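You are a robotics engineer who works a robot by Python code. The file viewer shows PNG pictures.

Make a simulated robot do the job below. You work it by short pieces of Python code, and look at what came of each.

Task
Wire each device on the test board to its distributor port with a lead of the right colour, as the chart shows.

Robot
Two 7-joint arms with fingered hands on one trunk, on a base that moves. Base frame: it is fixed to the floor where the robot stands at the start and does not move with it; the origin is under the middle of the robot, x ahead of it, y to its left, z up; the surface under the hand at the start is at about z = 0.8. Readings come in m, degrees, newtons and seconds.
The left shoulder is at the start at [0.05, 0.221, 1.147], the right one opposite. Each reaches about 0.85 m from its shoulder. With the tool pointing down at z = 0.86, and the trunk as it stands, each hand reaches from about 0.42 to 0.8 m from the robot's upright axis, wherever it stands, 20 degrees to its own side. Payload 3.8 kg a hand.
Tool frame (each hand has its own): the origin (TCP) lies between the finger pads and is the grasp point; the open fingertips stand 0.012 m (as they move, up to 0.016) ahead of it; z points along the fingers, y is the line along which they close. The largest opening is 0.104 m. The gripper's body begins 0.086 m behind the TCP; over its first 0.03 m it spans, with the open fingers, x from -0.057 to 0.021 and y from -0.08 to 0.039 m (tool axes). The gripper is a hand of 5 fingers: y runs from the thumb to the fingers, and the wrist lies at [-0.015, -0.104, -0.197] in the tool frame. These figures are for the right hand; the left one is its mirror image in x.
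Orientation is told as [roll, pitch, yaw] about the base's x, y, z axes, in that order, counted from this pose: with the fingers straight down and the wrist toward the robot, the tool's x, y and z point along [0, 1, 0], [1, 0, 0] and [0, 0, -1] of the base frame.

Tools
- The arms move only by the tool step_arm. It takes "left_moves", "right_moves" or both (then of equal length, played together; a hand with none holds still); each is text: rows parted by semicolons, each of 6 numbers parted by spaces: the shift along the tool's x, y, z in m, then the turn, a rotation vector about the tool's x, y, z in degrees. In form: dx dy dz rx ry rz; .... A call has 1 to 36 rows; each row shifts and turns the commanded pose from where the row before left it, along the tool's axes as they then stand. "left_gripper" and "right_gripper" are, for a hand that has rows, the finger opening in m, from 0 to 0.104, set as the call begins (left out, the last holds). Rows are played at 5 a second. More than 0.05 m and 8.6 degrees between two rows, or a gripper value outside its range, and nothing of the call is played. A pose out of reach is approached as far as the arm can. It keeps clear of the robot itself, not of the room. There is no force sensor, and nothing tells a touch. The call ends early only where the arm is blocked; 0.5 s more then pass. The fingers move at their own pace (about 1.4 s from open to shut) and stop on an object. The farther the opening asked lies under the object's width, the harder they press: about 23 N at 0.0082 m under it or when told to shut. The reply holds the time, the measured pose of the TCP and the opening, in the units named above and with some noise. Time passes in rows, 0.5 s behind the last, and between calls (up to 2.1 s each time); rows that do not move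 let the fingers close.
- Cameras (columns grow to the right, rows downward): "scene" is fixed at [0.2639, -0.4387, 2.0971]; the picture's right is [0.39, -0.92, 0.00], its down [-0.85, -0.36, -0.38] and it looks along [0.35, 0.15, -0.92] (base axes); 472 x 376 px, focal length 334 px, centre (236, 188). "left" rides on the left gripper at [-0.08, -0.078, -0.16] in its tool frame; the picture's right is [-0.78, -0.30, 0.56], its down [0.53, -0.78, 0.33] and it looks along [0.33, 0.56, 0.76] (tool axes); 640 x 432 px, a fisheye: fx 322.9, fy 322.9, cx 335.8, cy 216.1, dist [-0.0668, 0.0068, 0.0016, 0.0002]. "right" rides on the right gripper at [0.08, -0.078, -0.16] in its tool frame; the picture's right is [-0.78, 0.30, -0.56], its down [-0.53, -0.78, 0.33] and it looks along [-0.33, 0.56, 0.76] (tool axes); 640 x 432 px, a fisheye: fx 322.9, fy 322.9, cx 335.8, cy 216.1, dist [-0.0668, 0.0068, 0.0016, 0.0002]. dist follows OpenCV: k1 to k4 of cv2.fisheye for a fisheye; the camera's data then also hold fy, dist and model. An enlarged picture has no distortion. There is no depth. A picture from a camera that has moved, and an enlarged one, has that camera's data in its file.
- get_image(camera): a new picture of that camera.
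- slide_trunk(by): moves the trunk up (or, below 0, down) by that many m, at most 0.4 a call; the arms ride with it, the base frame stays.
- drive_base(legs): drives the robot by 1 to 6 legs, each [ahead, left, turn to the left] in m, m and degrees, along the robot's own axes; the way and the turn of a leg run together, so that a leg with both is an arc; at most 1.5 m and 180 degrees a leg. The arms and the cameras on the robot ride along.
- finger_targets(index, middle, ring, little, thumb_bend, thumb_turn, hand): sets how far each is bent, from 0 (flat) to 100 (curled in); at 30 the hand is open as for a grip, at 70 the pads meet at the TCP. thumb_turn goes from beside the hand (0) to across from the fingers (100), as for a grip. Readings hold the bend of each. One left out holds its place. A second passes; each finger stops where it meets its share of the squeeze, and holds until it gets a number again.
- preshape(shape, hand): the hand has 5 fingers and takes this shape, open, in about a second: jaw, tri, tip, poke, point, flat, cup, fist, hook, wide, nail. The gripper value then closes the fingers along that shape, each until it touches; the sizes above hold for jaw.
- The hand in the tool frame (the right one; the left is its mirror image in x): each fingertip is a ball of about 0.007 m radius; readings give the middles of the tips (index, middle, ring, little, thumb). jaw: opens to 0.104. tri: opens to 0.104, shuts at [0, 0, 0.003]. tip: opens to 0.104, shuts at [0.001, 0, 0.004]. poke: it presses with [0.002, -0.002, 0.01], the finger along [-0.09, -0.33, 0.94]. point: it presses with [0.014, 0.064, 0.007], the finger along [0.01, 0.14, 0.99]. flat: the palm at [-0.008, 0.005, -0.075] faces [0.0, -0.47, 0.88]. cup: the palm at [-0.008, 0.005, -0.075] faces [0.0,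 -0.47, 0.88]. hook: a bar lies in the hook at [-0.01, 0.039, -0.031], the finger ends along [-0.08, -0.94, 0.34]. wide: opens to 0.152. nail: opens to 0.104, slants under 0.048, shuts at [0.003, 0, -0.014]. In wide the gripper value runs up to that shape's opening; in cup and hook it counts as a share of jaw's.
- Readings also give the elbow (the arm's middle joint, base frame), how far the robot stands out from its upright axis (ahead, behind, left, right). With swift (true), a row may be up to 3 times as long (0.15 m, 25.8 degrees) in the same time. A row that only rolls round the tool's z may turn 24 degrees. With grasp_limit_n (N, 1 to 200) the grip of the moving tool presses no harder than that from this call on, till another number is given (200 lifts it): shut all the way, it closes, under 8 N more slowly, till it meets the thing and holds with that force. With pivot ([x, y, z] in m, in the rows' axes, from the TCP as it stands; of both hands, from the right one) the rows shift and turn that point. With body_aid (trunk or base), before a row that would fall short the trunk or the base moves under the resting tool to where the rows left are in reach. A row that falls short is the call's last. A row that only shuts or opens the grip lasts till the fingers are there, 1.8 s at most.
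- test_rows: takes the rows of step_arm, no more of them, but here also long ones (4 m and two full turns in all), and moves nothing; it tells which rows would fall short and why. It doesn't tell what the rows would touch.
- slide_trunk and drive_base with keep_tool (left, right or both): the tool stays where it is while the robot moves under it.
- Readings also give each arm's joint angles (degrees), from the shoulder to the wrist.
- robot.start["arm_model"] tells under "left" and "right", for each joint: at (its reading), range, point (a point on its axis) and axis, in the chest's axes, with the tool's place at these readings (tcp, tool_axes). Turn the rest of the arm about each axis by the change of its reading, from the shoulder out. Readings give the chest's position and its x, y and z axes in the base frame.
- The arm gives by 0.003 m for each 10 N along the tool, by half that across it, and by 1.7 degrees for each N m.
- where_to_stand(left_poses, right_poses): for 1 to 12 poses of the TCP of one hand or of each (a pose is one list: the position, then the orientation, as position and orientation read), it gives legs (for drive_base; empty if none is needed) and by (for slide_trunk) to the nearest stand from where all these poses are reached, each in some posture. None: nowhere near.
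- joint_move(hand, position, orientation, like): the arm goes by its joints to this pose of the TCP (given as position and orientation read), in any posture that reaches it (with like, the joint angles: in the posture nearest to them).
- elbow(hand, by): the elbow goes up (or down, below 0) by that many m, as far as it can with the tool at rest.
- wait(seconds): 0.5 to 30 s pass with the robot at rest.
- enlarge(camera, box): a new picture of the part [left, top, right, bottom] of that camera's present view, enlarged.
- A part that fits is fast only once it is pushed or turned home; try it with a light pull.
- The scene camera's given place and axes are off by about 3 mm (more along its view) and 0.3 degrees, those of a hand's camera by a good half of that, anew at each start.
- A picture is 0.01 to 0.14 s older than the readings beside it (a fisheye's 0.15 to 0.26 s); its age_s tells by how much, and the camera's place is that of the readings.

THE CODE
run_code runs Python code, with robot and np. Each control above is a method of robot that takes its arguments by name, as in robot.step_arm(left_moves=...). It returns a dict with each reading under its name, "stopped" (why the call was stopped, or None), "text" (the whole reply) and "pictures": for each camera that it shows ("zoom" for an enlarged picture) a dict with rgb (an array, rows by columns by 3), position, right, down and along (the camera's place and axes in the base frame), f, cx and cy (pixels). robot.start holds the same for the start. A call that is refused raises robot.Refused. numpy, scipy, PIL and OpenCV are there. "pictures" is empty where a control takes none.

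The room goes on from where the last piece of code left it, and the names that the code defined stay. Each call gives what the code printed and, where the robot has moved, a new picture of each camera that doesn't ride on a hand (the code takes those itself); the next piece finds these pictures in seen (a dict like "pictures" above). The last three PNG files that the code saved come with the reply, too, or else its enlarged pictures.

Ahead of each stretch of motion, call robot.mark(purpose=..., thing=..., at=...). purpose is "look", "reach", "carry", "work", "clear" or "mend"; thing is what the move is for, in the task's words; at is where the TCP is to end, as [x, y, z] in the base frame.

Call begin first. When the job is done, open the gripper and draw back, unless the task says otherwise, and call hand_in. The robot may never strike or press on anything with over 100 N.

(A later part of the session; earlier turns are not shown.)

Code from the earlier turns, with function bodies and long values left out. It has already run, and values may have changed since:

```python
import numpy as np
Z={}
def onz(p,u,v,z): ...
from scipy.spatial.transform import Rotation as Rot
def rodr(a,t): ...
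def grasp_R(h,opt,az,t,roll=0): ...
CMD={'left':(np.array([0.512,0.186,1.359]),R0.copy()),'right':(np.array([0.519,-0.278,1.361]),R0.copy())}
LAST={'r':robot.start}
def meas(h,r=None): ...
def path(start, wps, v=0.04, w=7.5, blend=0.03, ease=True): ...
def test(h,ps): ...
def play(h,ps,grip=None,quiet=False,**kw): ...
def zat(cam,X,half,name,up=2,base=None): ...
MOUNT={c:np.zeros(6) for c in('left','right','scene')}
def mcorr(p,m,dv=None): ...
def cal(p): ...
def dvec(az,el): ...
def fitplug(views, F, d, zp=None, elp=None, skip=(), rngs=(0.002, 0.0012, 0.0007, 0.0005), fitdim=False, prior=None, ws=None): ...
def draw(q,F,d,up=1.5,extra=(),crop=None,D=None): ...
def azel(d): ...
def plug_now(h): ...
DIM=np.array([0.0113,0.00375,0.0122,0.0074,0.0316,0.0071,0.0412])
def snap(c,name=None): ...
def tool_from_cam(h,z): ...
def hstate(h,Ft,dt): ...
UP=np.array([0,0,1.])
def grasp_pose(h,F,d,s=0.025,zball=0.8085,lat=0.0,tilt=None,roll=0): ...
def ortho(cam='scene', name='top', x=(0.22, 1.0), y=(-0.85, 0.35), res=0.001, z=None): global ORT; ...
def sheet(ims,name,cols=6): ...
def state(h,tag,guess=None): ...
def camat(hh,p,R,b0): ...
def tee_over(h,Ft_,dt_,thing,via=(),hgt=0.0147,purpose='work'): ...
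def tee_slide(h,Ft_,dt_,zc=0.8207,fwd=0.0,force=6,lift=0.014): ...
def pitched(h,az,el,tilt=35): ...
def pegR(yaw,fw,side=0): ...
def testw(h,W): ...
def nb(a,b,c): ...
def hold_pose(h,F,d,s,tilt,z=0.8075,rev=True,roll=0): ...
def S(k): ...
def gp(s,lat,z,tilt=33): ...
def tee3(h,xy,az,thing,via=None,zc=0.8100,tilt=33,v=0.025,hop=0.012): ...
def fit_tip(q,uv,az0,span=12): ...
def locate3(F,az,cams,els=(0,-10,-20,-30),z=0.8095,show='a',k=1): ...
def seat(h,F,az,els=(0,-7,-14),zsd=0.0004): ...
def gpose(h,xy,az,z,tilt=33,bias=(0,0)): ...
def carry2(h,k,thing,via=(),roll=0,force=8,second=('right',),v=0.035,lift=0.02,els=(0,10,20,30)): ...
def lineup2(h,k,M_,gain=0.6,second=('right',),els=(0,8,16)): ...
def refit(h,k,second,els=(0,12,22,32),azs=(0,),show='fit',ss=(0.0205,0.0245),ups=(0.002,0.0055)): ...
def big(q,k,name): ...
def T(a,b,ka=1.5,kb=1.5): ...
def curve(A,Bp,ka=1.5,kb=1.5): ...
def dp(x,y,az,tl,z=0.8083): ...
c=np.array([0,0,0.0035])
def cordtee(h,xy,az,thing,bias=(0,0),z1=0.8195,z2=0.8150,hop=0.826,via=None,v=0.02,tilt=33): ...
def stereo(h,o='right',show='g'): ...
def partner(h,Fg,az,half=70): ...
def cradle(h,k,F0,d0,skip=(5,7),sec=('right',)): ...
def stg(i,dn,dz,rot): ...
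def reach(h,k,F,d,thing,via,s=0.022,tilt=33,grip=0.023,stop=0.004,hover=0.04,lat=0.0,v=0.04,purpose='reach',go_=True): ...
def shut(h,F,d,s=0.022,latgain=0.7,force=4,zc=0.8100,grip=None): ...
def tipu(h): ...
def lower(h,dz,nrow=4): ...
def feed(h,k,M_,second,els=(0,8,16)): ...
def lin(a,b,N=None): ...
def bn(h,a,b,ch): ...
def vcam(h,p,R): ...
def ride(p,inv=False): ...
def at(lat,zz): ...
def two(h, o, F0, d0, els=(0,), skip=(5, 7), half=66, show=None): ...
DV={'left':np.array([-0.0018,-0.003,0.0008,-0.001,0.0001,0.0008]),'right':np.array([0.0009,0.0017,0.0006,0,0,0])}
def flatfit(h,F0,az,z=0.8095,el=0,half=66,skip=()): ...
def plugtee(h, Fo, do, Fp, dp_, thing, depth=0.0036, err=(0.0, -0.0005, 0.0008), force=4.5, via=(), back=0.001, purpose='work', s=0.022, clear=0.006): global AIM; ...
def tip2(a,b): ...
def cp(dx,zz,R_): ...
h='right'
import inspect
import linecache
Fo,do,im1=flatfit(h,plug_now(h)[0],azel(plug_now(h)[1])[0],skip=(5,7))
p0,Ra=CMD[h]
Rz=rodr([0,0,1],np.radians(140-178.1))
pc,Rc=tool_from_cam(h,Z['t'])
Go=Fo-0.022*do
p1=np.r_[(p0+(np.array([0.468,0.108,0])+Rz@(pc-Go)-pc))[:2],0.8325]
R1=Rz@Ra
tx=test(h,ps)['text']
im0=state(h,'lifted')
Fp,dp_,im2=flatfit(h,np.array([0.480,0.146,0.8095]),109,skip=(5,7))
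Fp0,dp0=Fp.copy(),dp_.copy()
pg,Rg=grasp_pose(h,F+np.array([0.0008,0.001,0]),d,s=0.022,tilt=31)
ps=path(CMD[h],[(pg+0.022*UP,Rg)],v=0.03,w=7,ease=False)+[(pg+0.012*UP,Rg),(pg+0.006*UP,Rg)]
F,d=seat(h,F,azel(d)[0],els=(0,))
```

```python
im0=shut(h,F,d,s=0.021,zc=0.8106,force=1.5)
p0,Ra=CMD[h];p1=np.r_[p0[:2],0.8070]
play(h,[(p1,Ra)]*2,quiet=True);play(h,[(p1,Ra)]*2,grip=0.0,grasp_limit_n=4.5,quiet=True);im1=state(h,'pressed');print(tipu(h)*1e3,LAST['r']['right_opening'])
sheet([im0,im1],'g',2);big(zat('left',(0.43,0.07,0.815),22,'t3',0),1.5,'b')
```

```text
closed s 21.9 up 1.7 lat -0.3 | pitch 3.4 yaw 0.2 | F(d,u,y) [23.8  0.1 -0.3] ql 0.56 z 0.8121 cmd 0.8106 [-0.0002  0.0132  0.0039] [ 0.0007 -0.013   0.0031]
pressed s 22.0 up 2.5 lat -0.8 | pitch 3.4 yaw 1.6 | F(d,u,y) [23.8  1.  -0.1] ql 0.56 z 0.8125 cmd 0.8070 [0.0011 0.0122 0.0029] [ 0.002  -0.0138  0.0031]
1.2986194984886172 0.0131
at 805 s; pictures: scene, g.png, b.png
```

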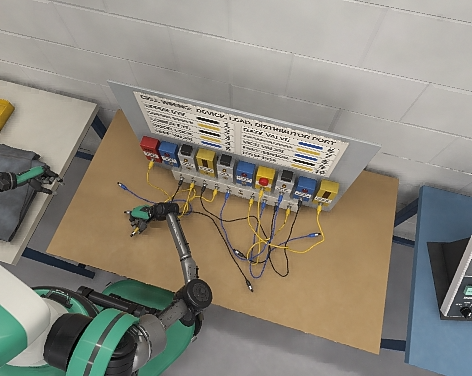

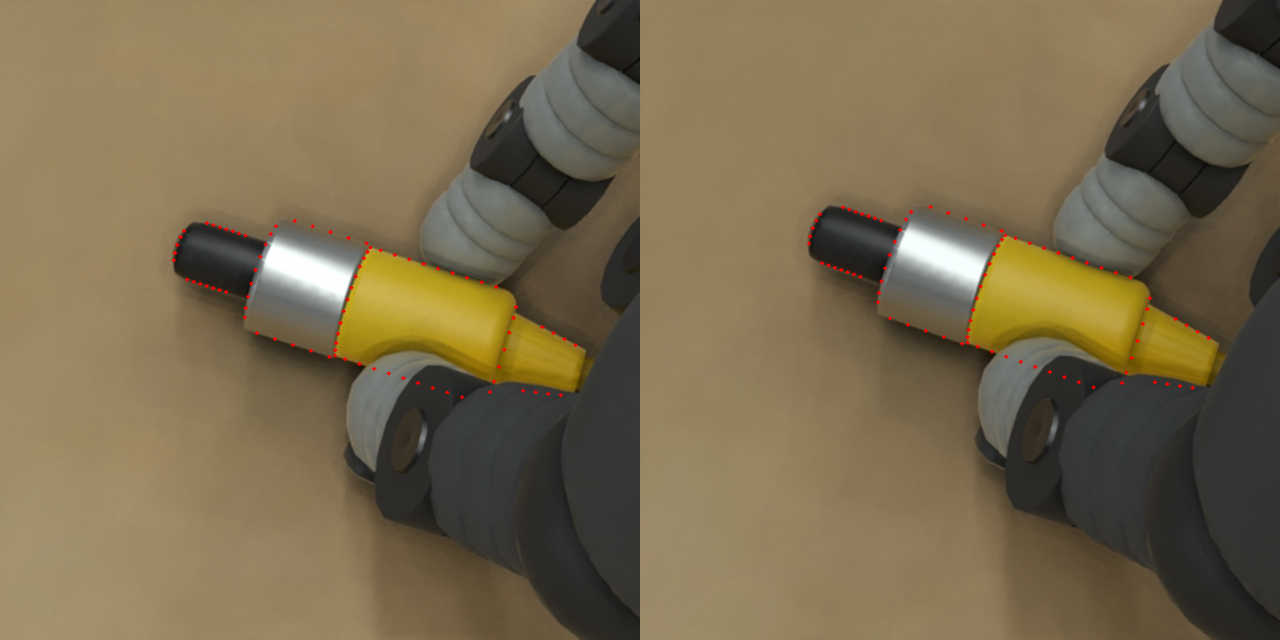

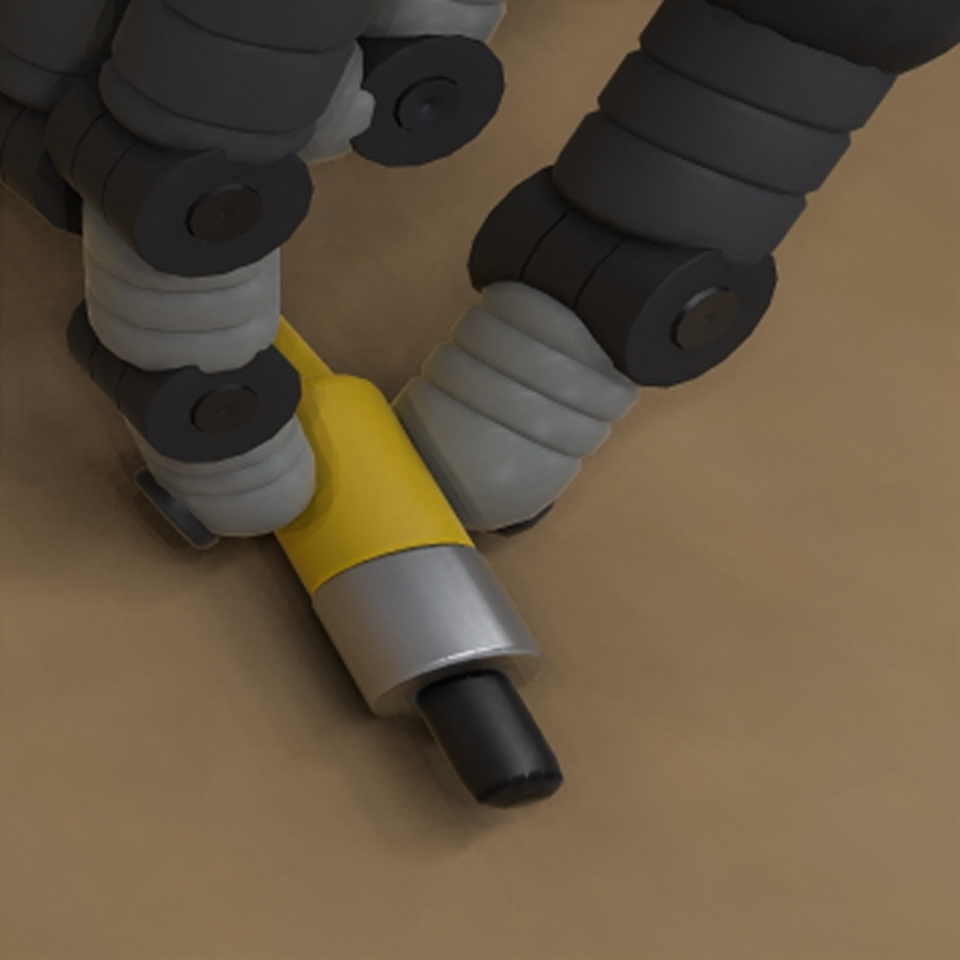

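```python
p0,Ra=CMD[h];pm=meas(h)[0];pc,Rc=tool_from_cam(h,Z['h0']);mid=np.array([0.0005,-0.0005,0.0033]);Gc=pc+Rc@mid;print(pc-pm,Gc)
rot=139-165.5;Rz=rodr([0,0,1],np.radians(rot));Gt=Fp0-0.021*dp0
off=0.5*((pc-pm)+Rz@(pc-pm));tm=Gt-Rz@Rc@mid-off;tc=tm-np.array([0.0012,-0.0015,0]);print(tm,tc)
def hp(f,z,r):return np.r_[(p0+f*(tc-p0))[:2],z],rodr([0,0,1],np.radians(r*rot))@Ra
ps=[hp(0,0.8112,0),hp(0.12,0.8236,0.15),hp(0.55,0.8316,0.47),hp(0.92,0.8316,0.79),hp(1,0.8305,1),hp(1,0.8262,1),hp(1,0.8232,1)]
print(test(h,ps)['text'].split('\n')[0])
robot.mark(purpose='work',thing='free plug of the yellow lead, rested on another plug to grip it deeper',at=ps[-1][0].tolist())
r=play(h,ps,grip=0.0,grasp_limit_n=3.0);print(meas(h)[0]-tm)
im=state(h,'rest');sheet([im],'g');big(zat('left',(0.484,0.125,0.82),24,'t3',0),1.5,'b')
```

```text
[-0.0024  0.0028 -0.0013] [0.4291 0.0699 0.8086]
[0.4893 0.1191 0.8134] [0.4881 0.1206 0.8134]
every row is in reach
right t 806.9 pos [0.4907 0.1181 0.8238] err mm [ 2.6 -2.5  0.6] rot [0.4 0.1 0.1] open 0.0137 q [41.5, 22.2, -56.4, 79.4, 75.2, -51.1, -2.4] 
[ 0.0014 -0.001   0.0104]
rest s 21.8 up 2.9 lat -0.4 | pitch 3.9 yaw -2.8 | F(d,u,y) [23.5  1.5 -1.4] ql 0.67 z 0.8238 cmd 0.8232 [0.0014 0.0131 0.0033] [ 0.0023 -0.0125  0.0034]
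at 807 s; pictures: scene, g.png, b.png
```

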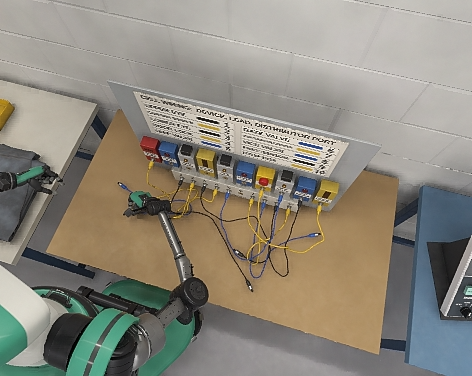

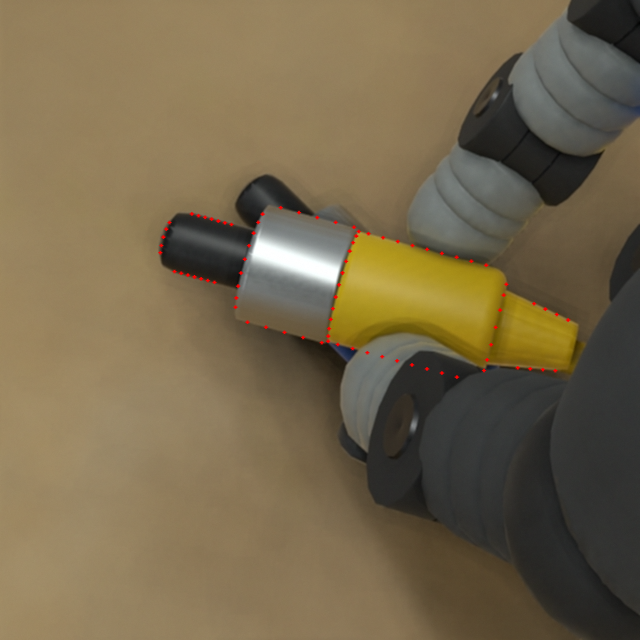

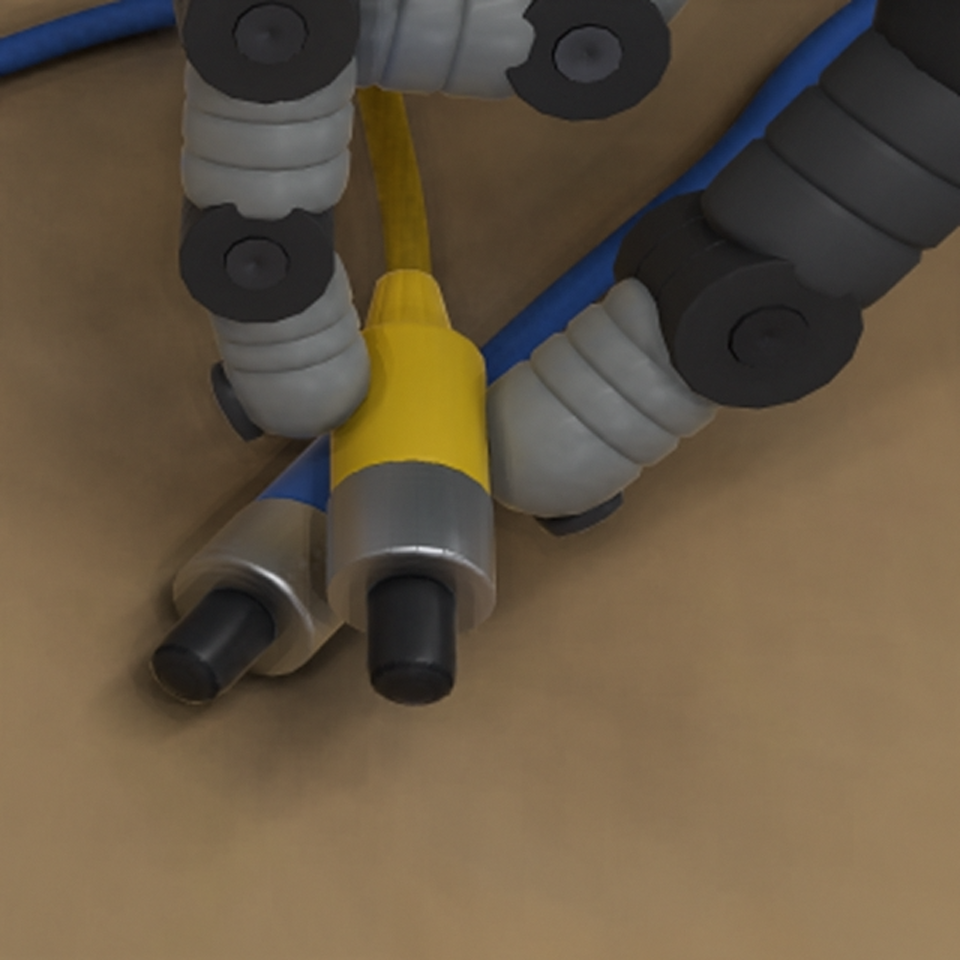

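```python
Fo,do,i1=two('right','left',*plug_now('right'),els=(-4,2));pc,Rc=tool_from_cam(h,Z['t']);print(hstate(h,Rc.T@(Fo-pc),Rc.T@do),'tipu',tipu(h)*1e3)
f=np.array(LAST['r'][h+'_fingertips'])[[0,4]];tips=[pc+Rc@x for x in f];print(tips)
va=cal(Z['t']);vb=dict(mcorr(Z['t2'],MOUNT['left'],DV['left']));vb['position']=vb['position']-DV['right'][:3]
o_=fitplug([va,vb],Fp0,dp0,skip=(3,4,5,6,7),rngs=(0.002,0.001,0.0006));print(o_[0],azel(o_[1]),o_[2],Fp0)
sheet([draw(v,Fo,do,800/v['rgb'].shape[0],extra=tips) for v in(va,vb)]+[draw(v,o_[0],o_[1],800/v['rgb'].shape[0]) for v in(va,vb)],'g',2)
```

```text
F [0.4698 0.1343 0.8278] [142.7   0.9] ql 0.39 z22 0.8275
s 21.4 up 5.7 lat -1.7 | pitch 4.8 yaw -3.1 | F(d,u,y) [22.8  4.6 -2.8] tipu 1.1839892138927843
[array([0.4954, 0.1333, 0.8228]), array([0.4782, 0.1144, 0.823 ])]
[0.4773 0.1417 0.8111] [95.1 -6.7] 0.11904761904761904 [0.4781 0.1428 0.8095]
at 807 s; pictures: g.png
```

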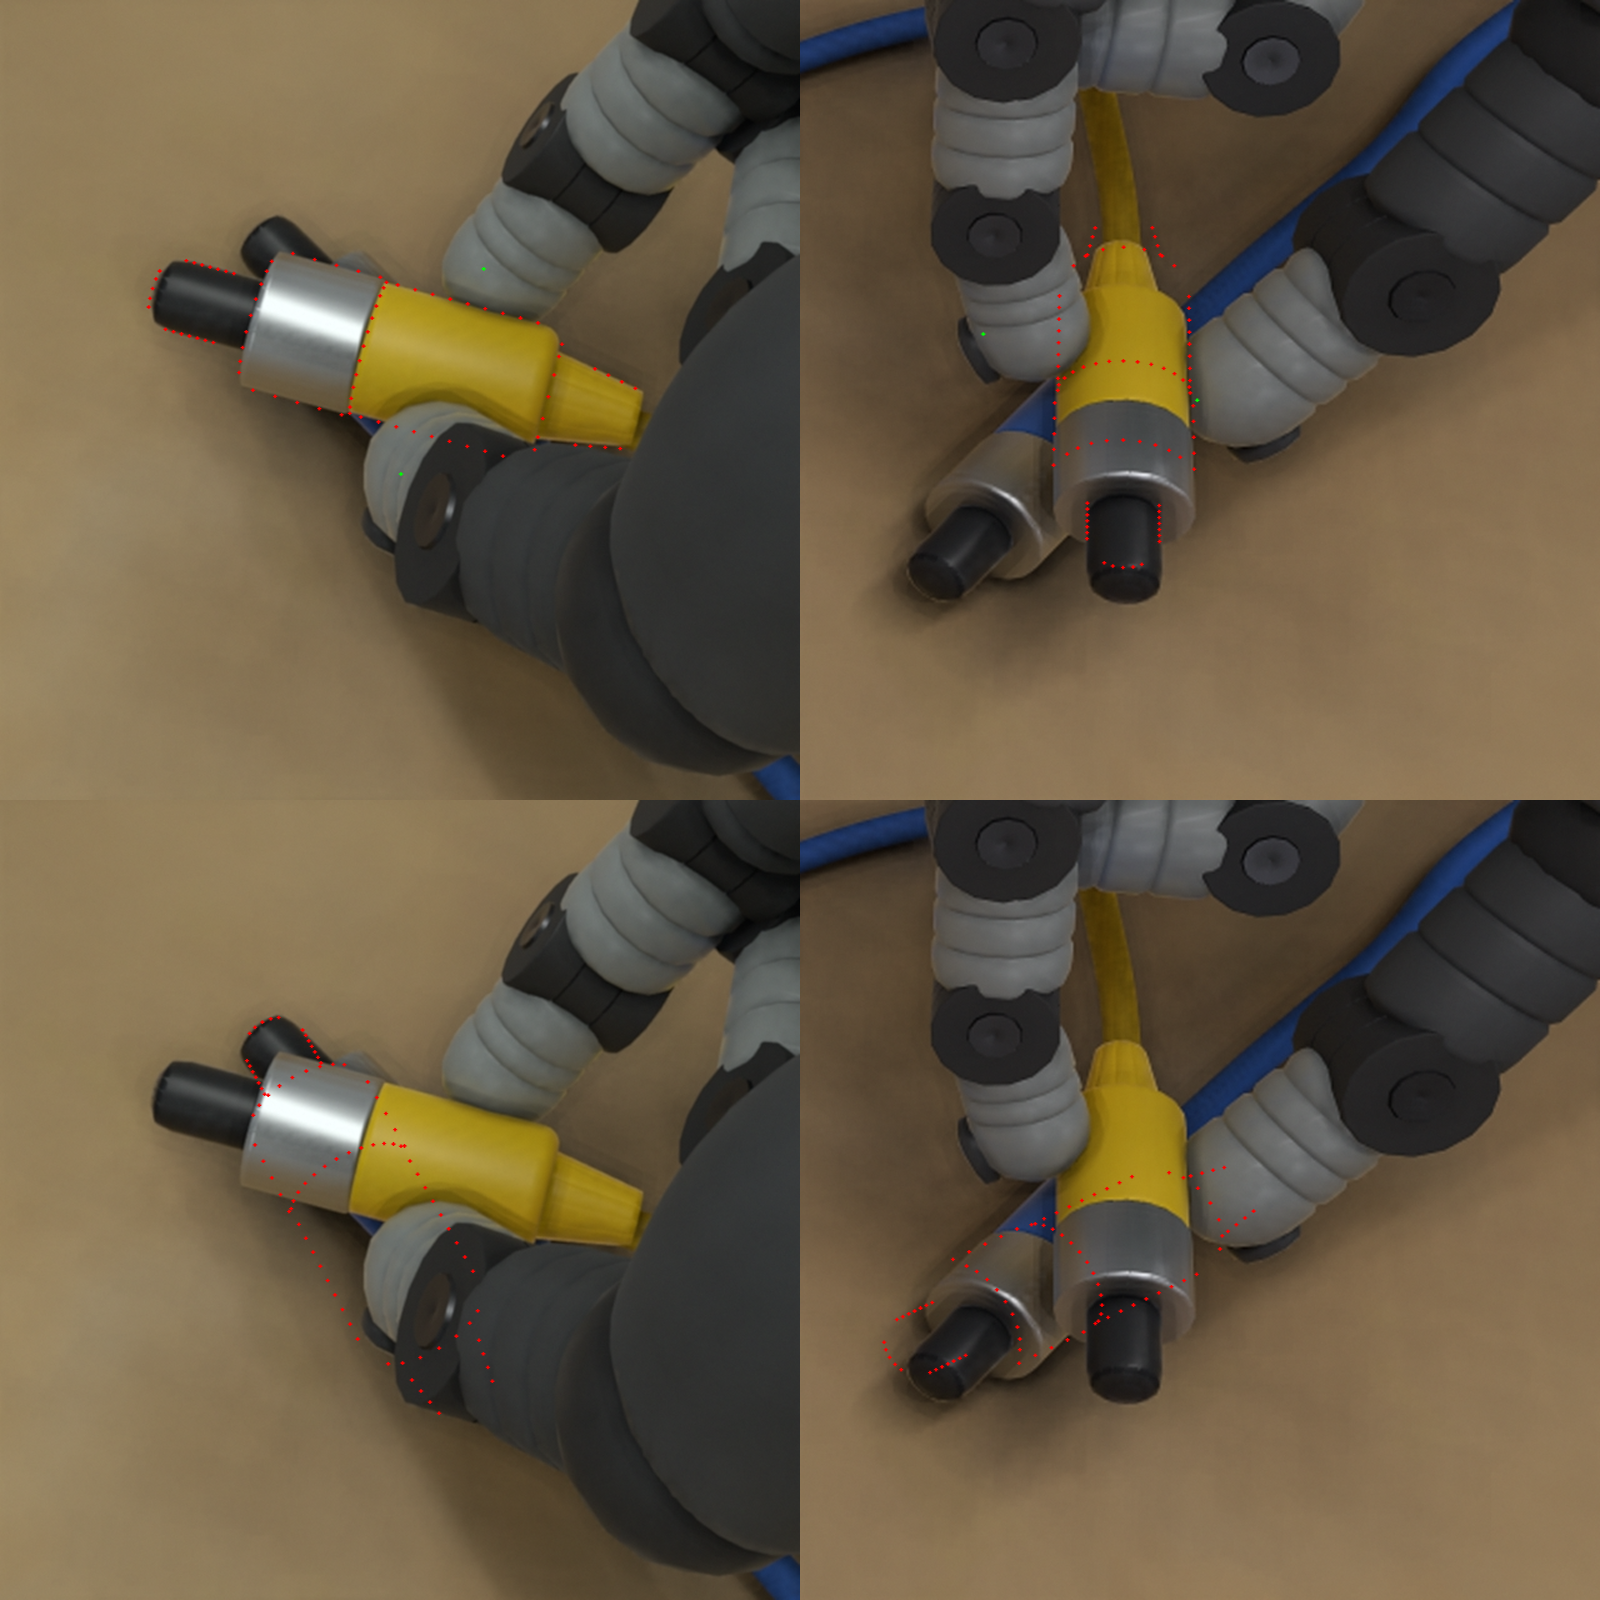

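```python
def tie(vb,Fp,dp_,skip=(4,5,6,7)):
    best=None
    for dx in(-0.006,0,0.006):
        for dy in(-0.006,0,0.006):
            o_=fitplug([vb],Fp+np.array([dx,dy,0]),dp_,skip=skip,zp=(Fp[2],0.0001),elp=(0,0.005),rngs=(0.003,0.002,0.001,0.0006))
            if best is None or o_[2]>best[2]:best=o_
    print('partner by side cam',best[0],azel(best[1]),'ql %.2f'%best[2]);return best
tipR=onz(va,262/800*640,232/800*640,0.8095);print(tipR,Fp0+0.0113*dp0)
o_=tie(vb,Fp0,dp0);vb2=dict(vb);vb2['position']=vb['position']+(Fp0-o_[0])
best=None
for dz in(-0.008,-0.005,-0.002):
    o2=fitplug([va,vb2],Fo+dz*np.array([-0.3,-0.3,1]),do,skip=(5,7),rngs=(0.003,0.002,0.001,0.0006))
    if best is None or o2[2]>best[2]:best=o2
F2,d2,ql=best;print(F2,azel(d2),ql,hstate(h,Rc.T@(F2-pc),Rc.T@d2),F2-0.021*d2,Fp0-0.021*dp0)
sheet([draw(va,F2,d2,800/640,extra=tips),draw(vb2,F2,d2,800/vb['rgb'].shape[0],extra=tips),draw(va,Fp0,dp0,800/640),draw(vb2,Fp0,o_[1],800/vb['rgb'].shape[0])],'g',2)
```

```text
[0.4757 0.1535 0.8095] [0.474  0.1534 0.8095]
partner by side cam [0.4781 0.1355 0.8095] [111.7   0. ] ql 0.25
[0.4701 0.1352 0.8258] [142.7   0.6] 0.35714285714285715 s 21.7 up 3.7 lat -0.7 | pitch 4.6 yaw -3.1 | F(d,u,y) [23.3  2.6 -1.9] [0.4868 0.1225 0.8255] [0.4857 0.1233 0.8096]
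at 807 s; pictures: g.png
```

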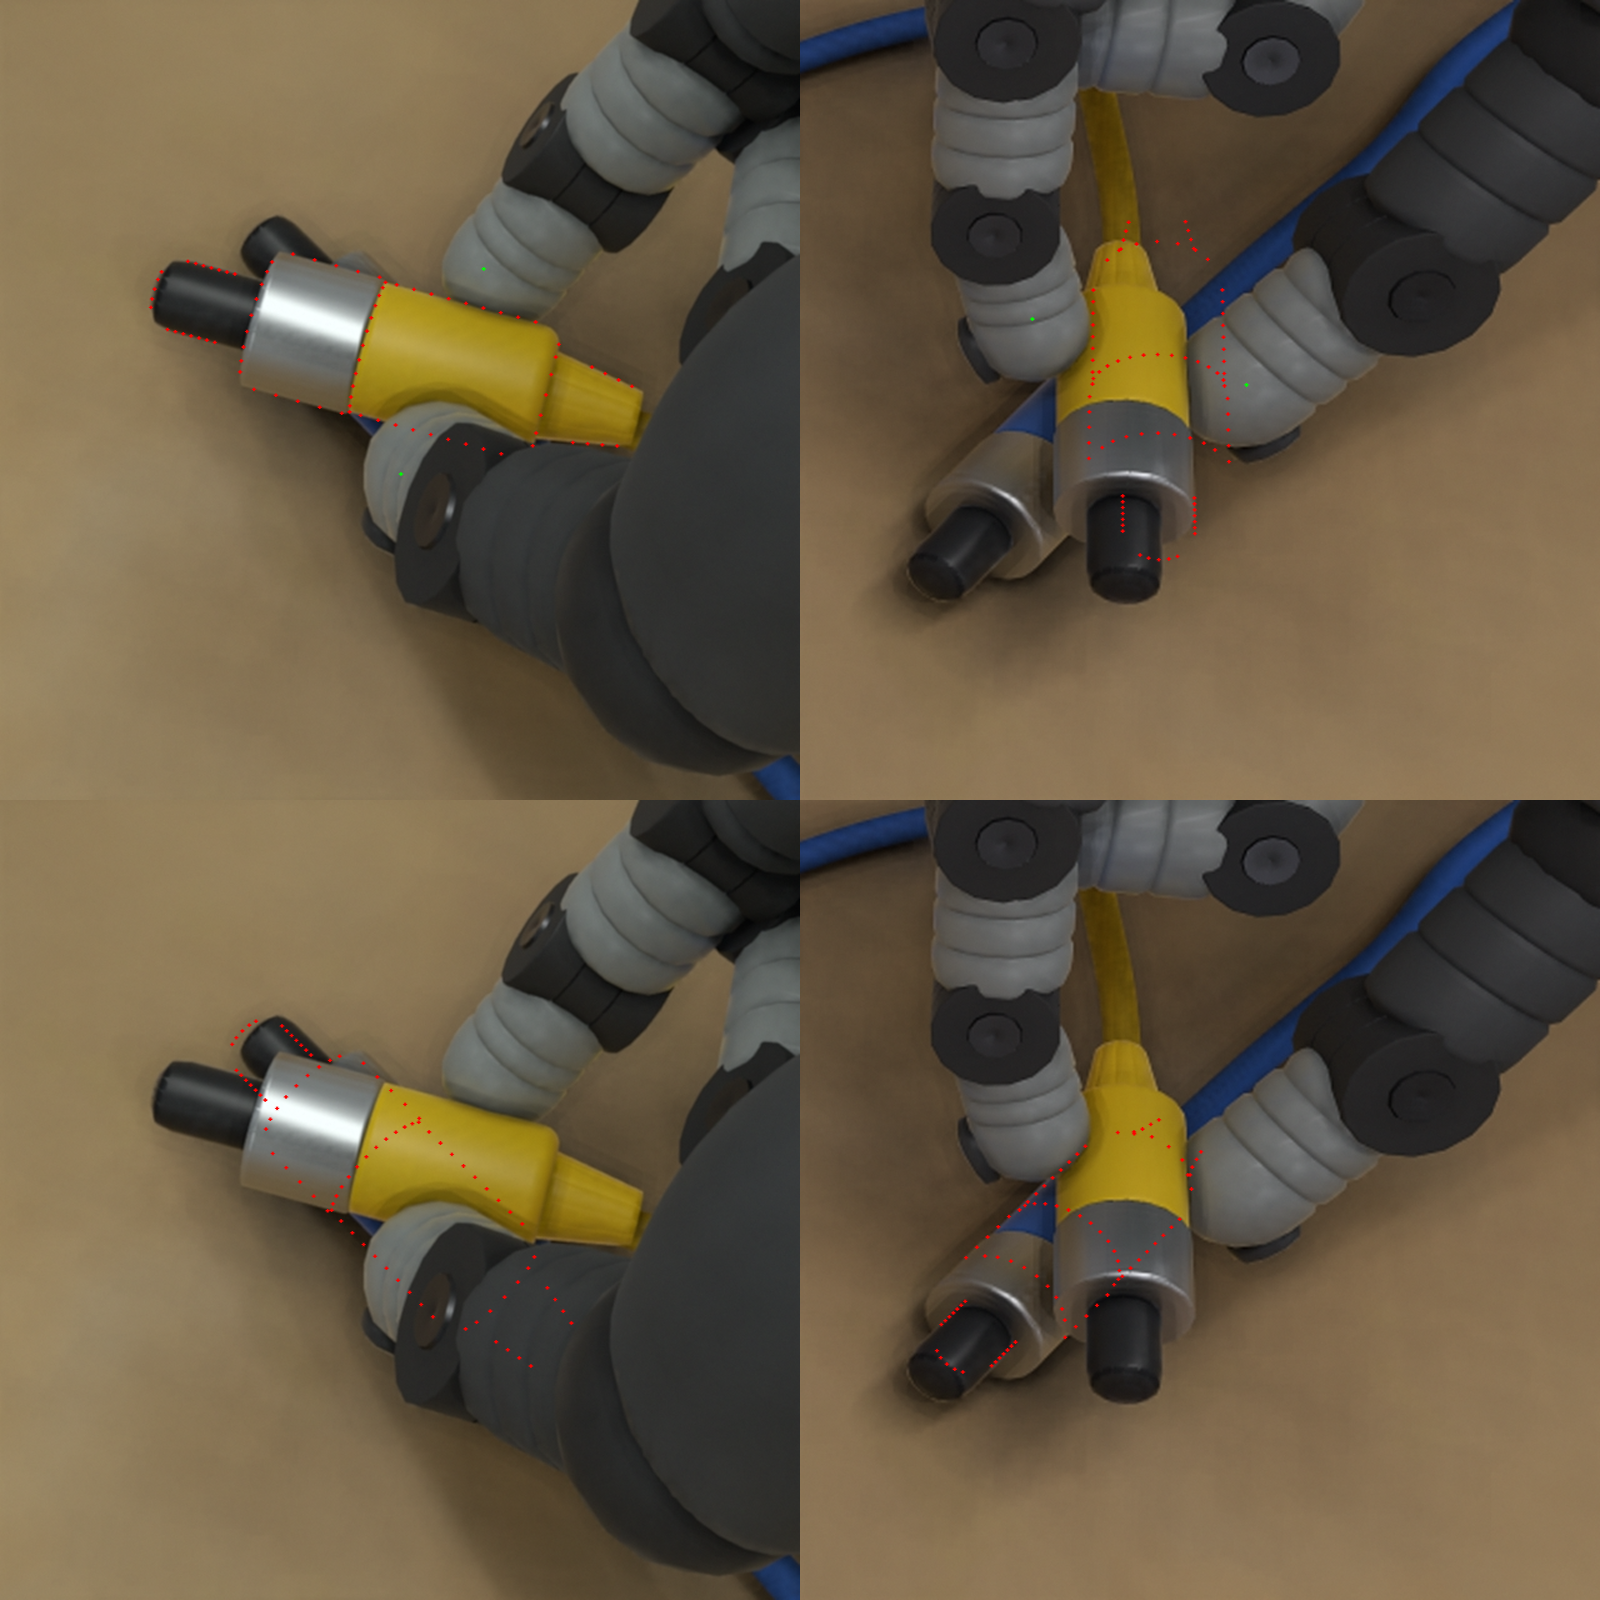

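```python
def avg(h,N=8):
    P=[];
    for i in range(N):
        r=robot.get_image(camera=h)
        if h+'_position' in r:P.append(r[h+'_position'])
        else:print(r.keys());break
    P=np.array(P);print(P.mean(0),P.std(0),CMD[h][0]);return P.mean(0)
avg(h);print(DIM)
```

```text
dict_keys(['stopped', 'text', 'taken', 'pictures'])
nan nan [0.4881 0.1206 0.8232]
[0.0113 0.0037 0.0122 0.0074 0.0316 0.0071 0.0412]
at 807 s; pictures: none, as the robot has not moved
```

```python
def avg(h,N=12):
    P=[]
    for i in range(N):
        z=snap(h)[0];p,R=tool_from_cam(h,z);P.append(p)
    P=np.array(P);print('tcp',P.mean(0),P.std(0),'cmd',CMD[h][0]);return P.mean(0)
avg(h);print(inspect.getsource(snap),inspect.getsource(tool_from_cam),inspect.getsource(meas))
```

```text
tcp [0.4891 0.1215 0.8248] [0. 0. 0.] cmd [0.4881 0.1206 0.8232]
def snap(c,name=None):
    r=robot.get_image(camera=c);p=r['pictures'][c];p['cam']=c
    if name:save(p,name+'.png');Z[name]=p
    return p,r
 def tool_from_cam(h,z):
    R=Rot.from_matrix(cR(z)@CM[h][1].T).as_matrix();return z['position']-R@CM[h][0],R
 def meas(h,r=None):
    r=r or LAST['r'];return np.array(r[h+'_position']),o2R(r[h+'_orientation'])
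at 807 s; pictures: none, as the robot has not moved
```

```python
lower(h,0.0024,nrow=4);avg(h,1);big(zat('left',(0.484,0.125,0.82),24,'t3',0),1.5,'b')
```

```text
slid s 21.7 up 7.2 lat 0.0 | pitch 5.4 yaw -0.5 | F(d,u,y) [22.9  6.4 -0.2] ql 0.63 z 0.8217 cmd 0.8208 [-0.0007  0.0142  0.0037] [ 0.0012 -0.0137  0.0035]
tips u 0.1
tcp [0.4885 0.1212 0.822 ] [0. 0. 0.] cmd [0.4881 0.1206 0.8208]
at 808 s; pictures: scene, g.png, b.png
```

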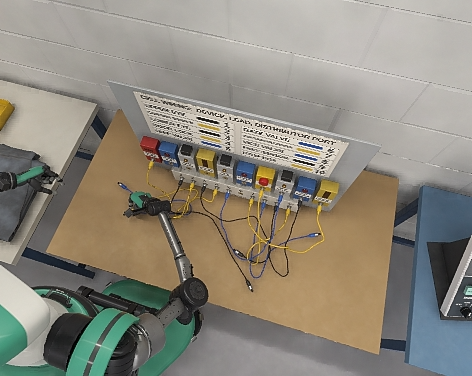

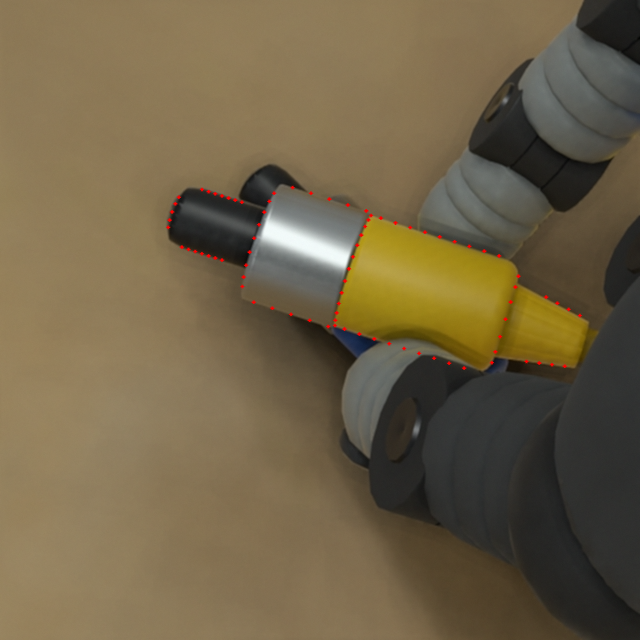

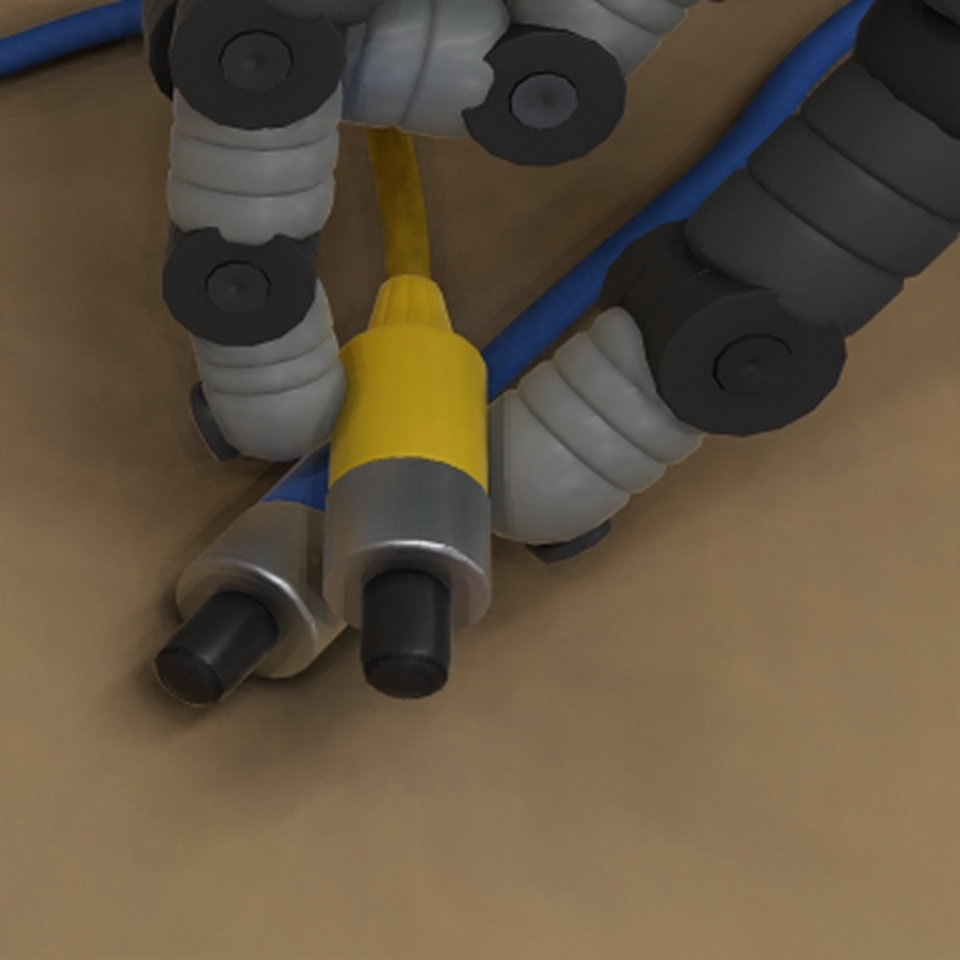

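```python
print(LAST['r']['right_opening']);p0,Ra=CMD[h];p1=p0+0.0014*UP
r=play(h,[(p0,Ra),(p1,Ra)],grip=0.0165,quiet=True);print(r['right_position'],r['right_opening'])
play(h,[(p1,Ra)]*2,grip=0.0,grasp_limit_n=2.5,quiet=True)
im=state(h,'closed');print('tips u %.1f'%(tipu(h)*1e3));avg(h,1);sheet([im],'g');big(zat('left',(0.484,0.125,0.82),24,'t3',0),1.5,'b')
```

```text
0.0124
[0.4897, 0.1183, 0.8224] 0.017
closed s 25.4 up -5.0 lat 4.1 | pitch 13.2 yaw -9.9 | F(d,u,y) [28.2 -2.1 -0.2] ql 0.36 z 0.8221 cmd 0.8222 [0.0011 0.0103 0.0043] [-0.0002 -0.0085  0.0035]
tips u -0.1
tcp [0.4877 0.1206 0.8221] [0. 0. 0.] cmd [0.4881 0.1206 0.8222]
at 811 s; pictures: scene, g.png, b.png
```

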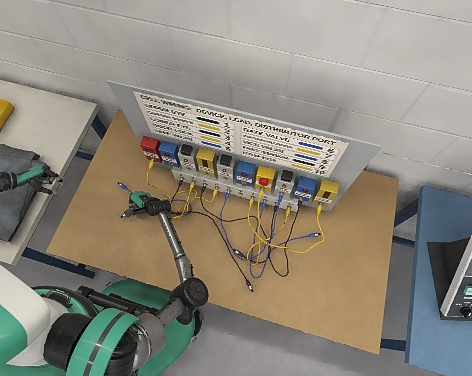

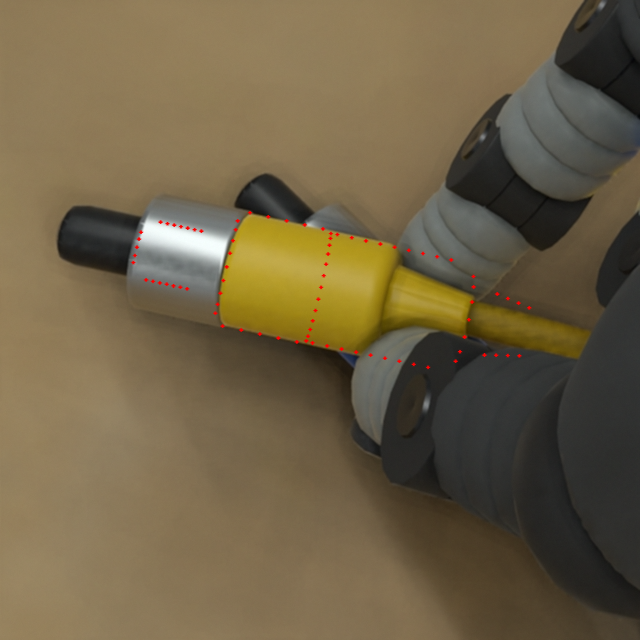

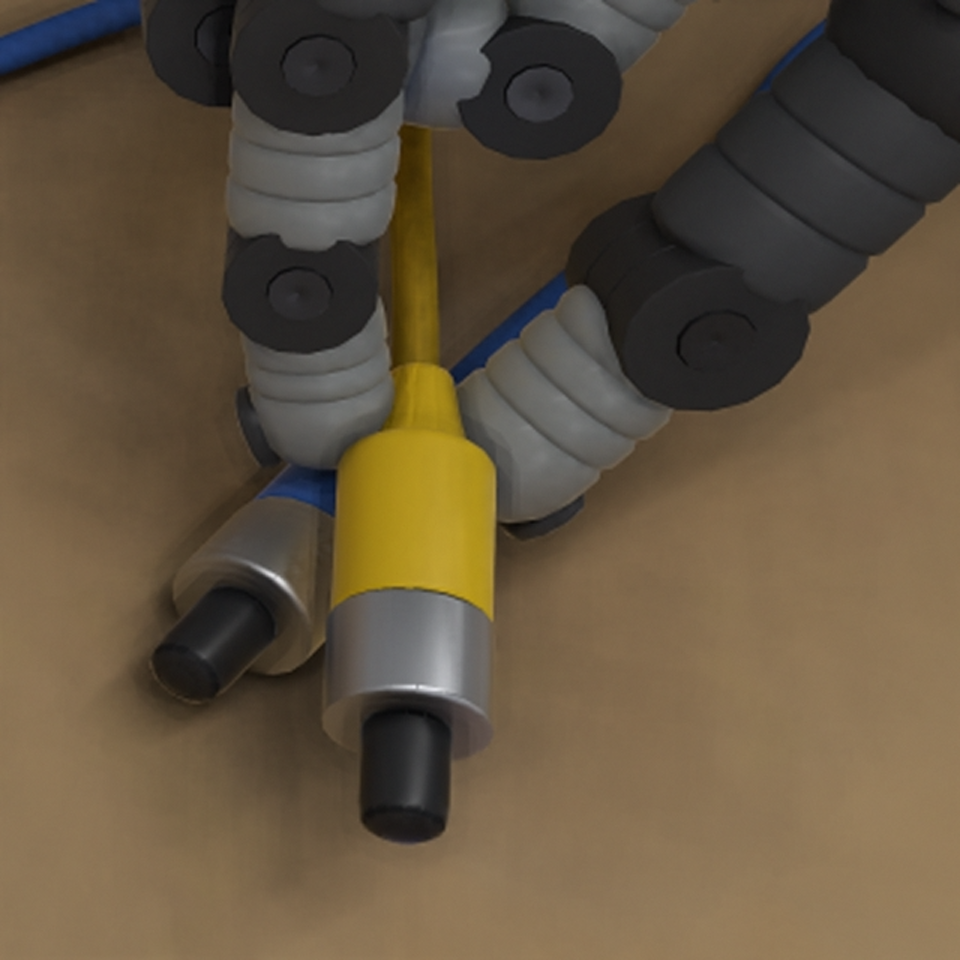

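```python
Fo,do=plug_now(h);Fo,do,im=flatfit(h,np.array([0.459,0.1435,0.823]),142,z=0.8235,skip=(5,7))
sheet([im],'g');big(zat('left',(0.54,0.07,0.82),95,'t3',0),1.6,'b');ortho('scene','top',x=(0.38,0.72),y=(-0.15,0.3),res=0.0005)
```

```text
fit [0.4571 0.1419 0.8235] [145.4  -0.1] ql 0.38
at 811 s; pictures: g.png, b.png, top.png
```

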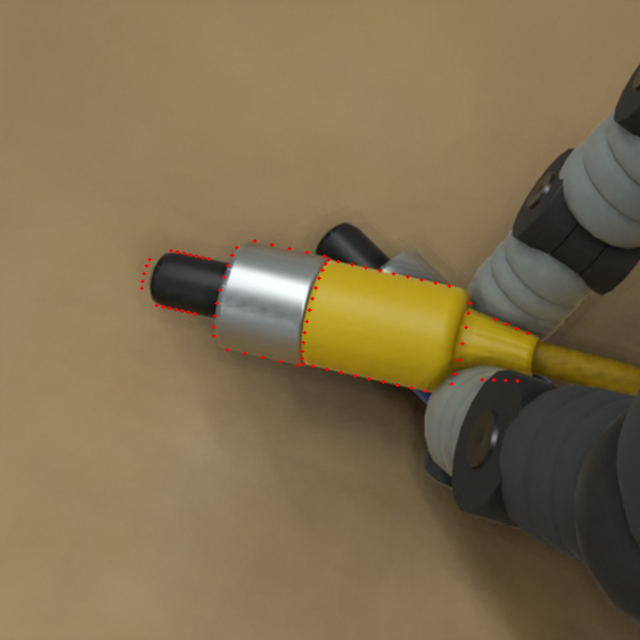

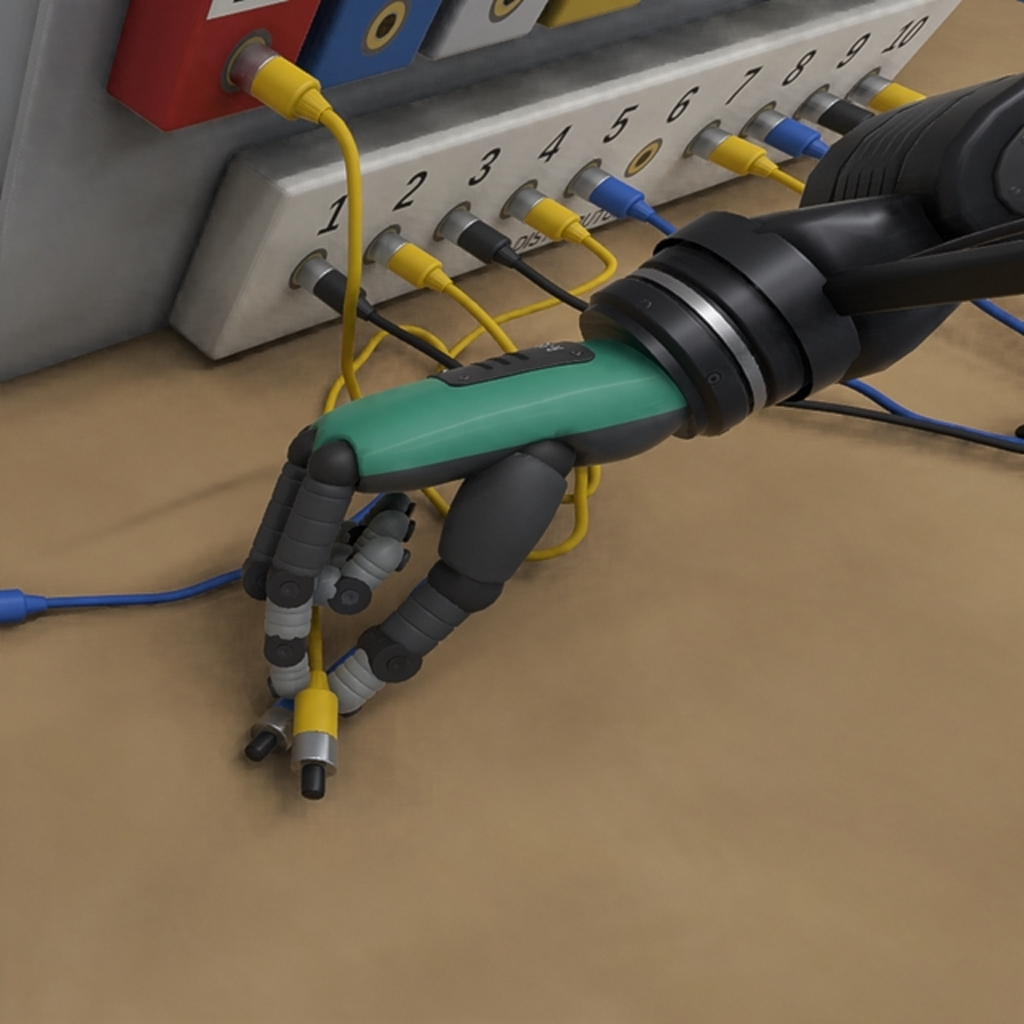

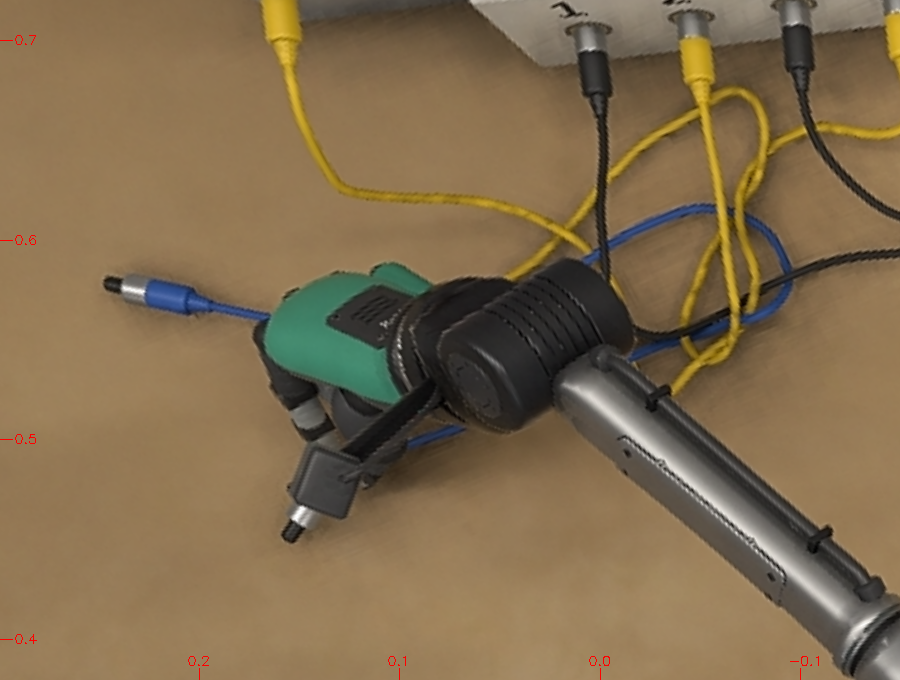

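```python
p0,Ra=CMD[h];c0=p0+Ra@c;Rn=grasp_R(h,'B',147,24,0);Rh=Rot.from_rotvec(0.5*Rot.from_matrix(Rn@Ra.T).as_rotvec()).as_matrix()@Ra
sh=np.array([-0.0187,0.0175,0]);dn=dvec(np.radians(152),0)
def cp(dx,R_):return c0+dx-R_@c,R_
ps=[cp(0.0055*UP+0.1*sh,Ra),cp(0.006*UP+0.55*sh,Rh),cp(0.0045*UP+sh,Rn),cp(0.0025*UP+sh,Rn)]
robot.mark(purpose='mend',thing='free plug of the yellow lead, slid forward in the pinch',at=cp(sh+0.014*dn-0.009*UP,Rn)[0].tolist())
play(h,ps,grip=0.0,grasp_limit_n=2.0,quiet=True)
play(h,[ps[-1],cp(0.0035*UP+sh+0.005*dn,Rn),cp(0.003*UP+sh+0.014*dn,Rn),cp(0.002*UP+sh+0.014*dn,Rn),cp(0.002*UP+sh+0.014*dn,Rn)],grip=0.022)
F,d=seat(h,np.r_[(np.array([0.4681,0.140,0])+0.036*dn)[:2],0.8098],150,els=(0,-7,-12));big(zat('left',(0.46,0.14,0.815),28,'t3',0),1.5,'b')
```

```text
right t 813.9 pos [0.4581 0.1431 0.826 ] err mm [ 1.2 -1.9  1.6] rot [ 0.2 -0.1  0.1] open 0.0189 q [43.6, 21.2, -62.3, 84.7, 68.2, -52.0, 0.0] 
open: s 17.9 up -9.7 lat 4.2 | pitch -0.6 yaw 12.2 | F(d,u,y) [ 18.5 -12.7   8. ] ql 0.73 [0.4477 0.1599 0.8105] [134.5 -11.3] tcp [0.4565 0.1445 0.8265]
at 814 s; pictures: scene, g.png, b.png
```

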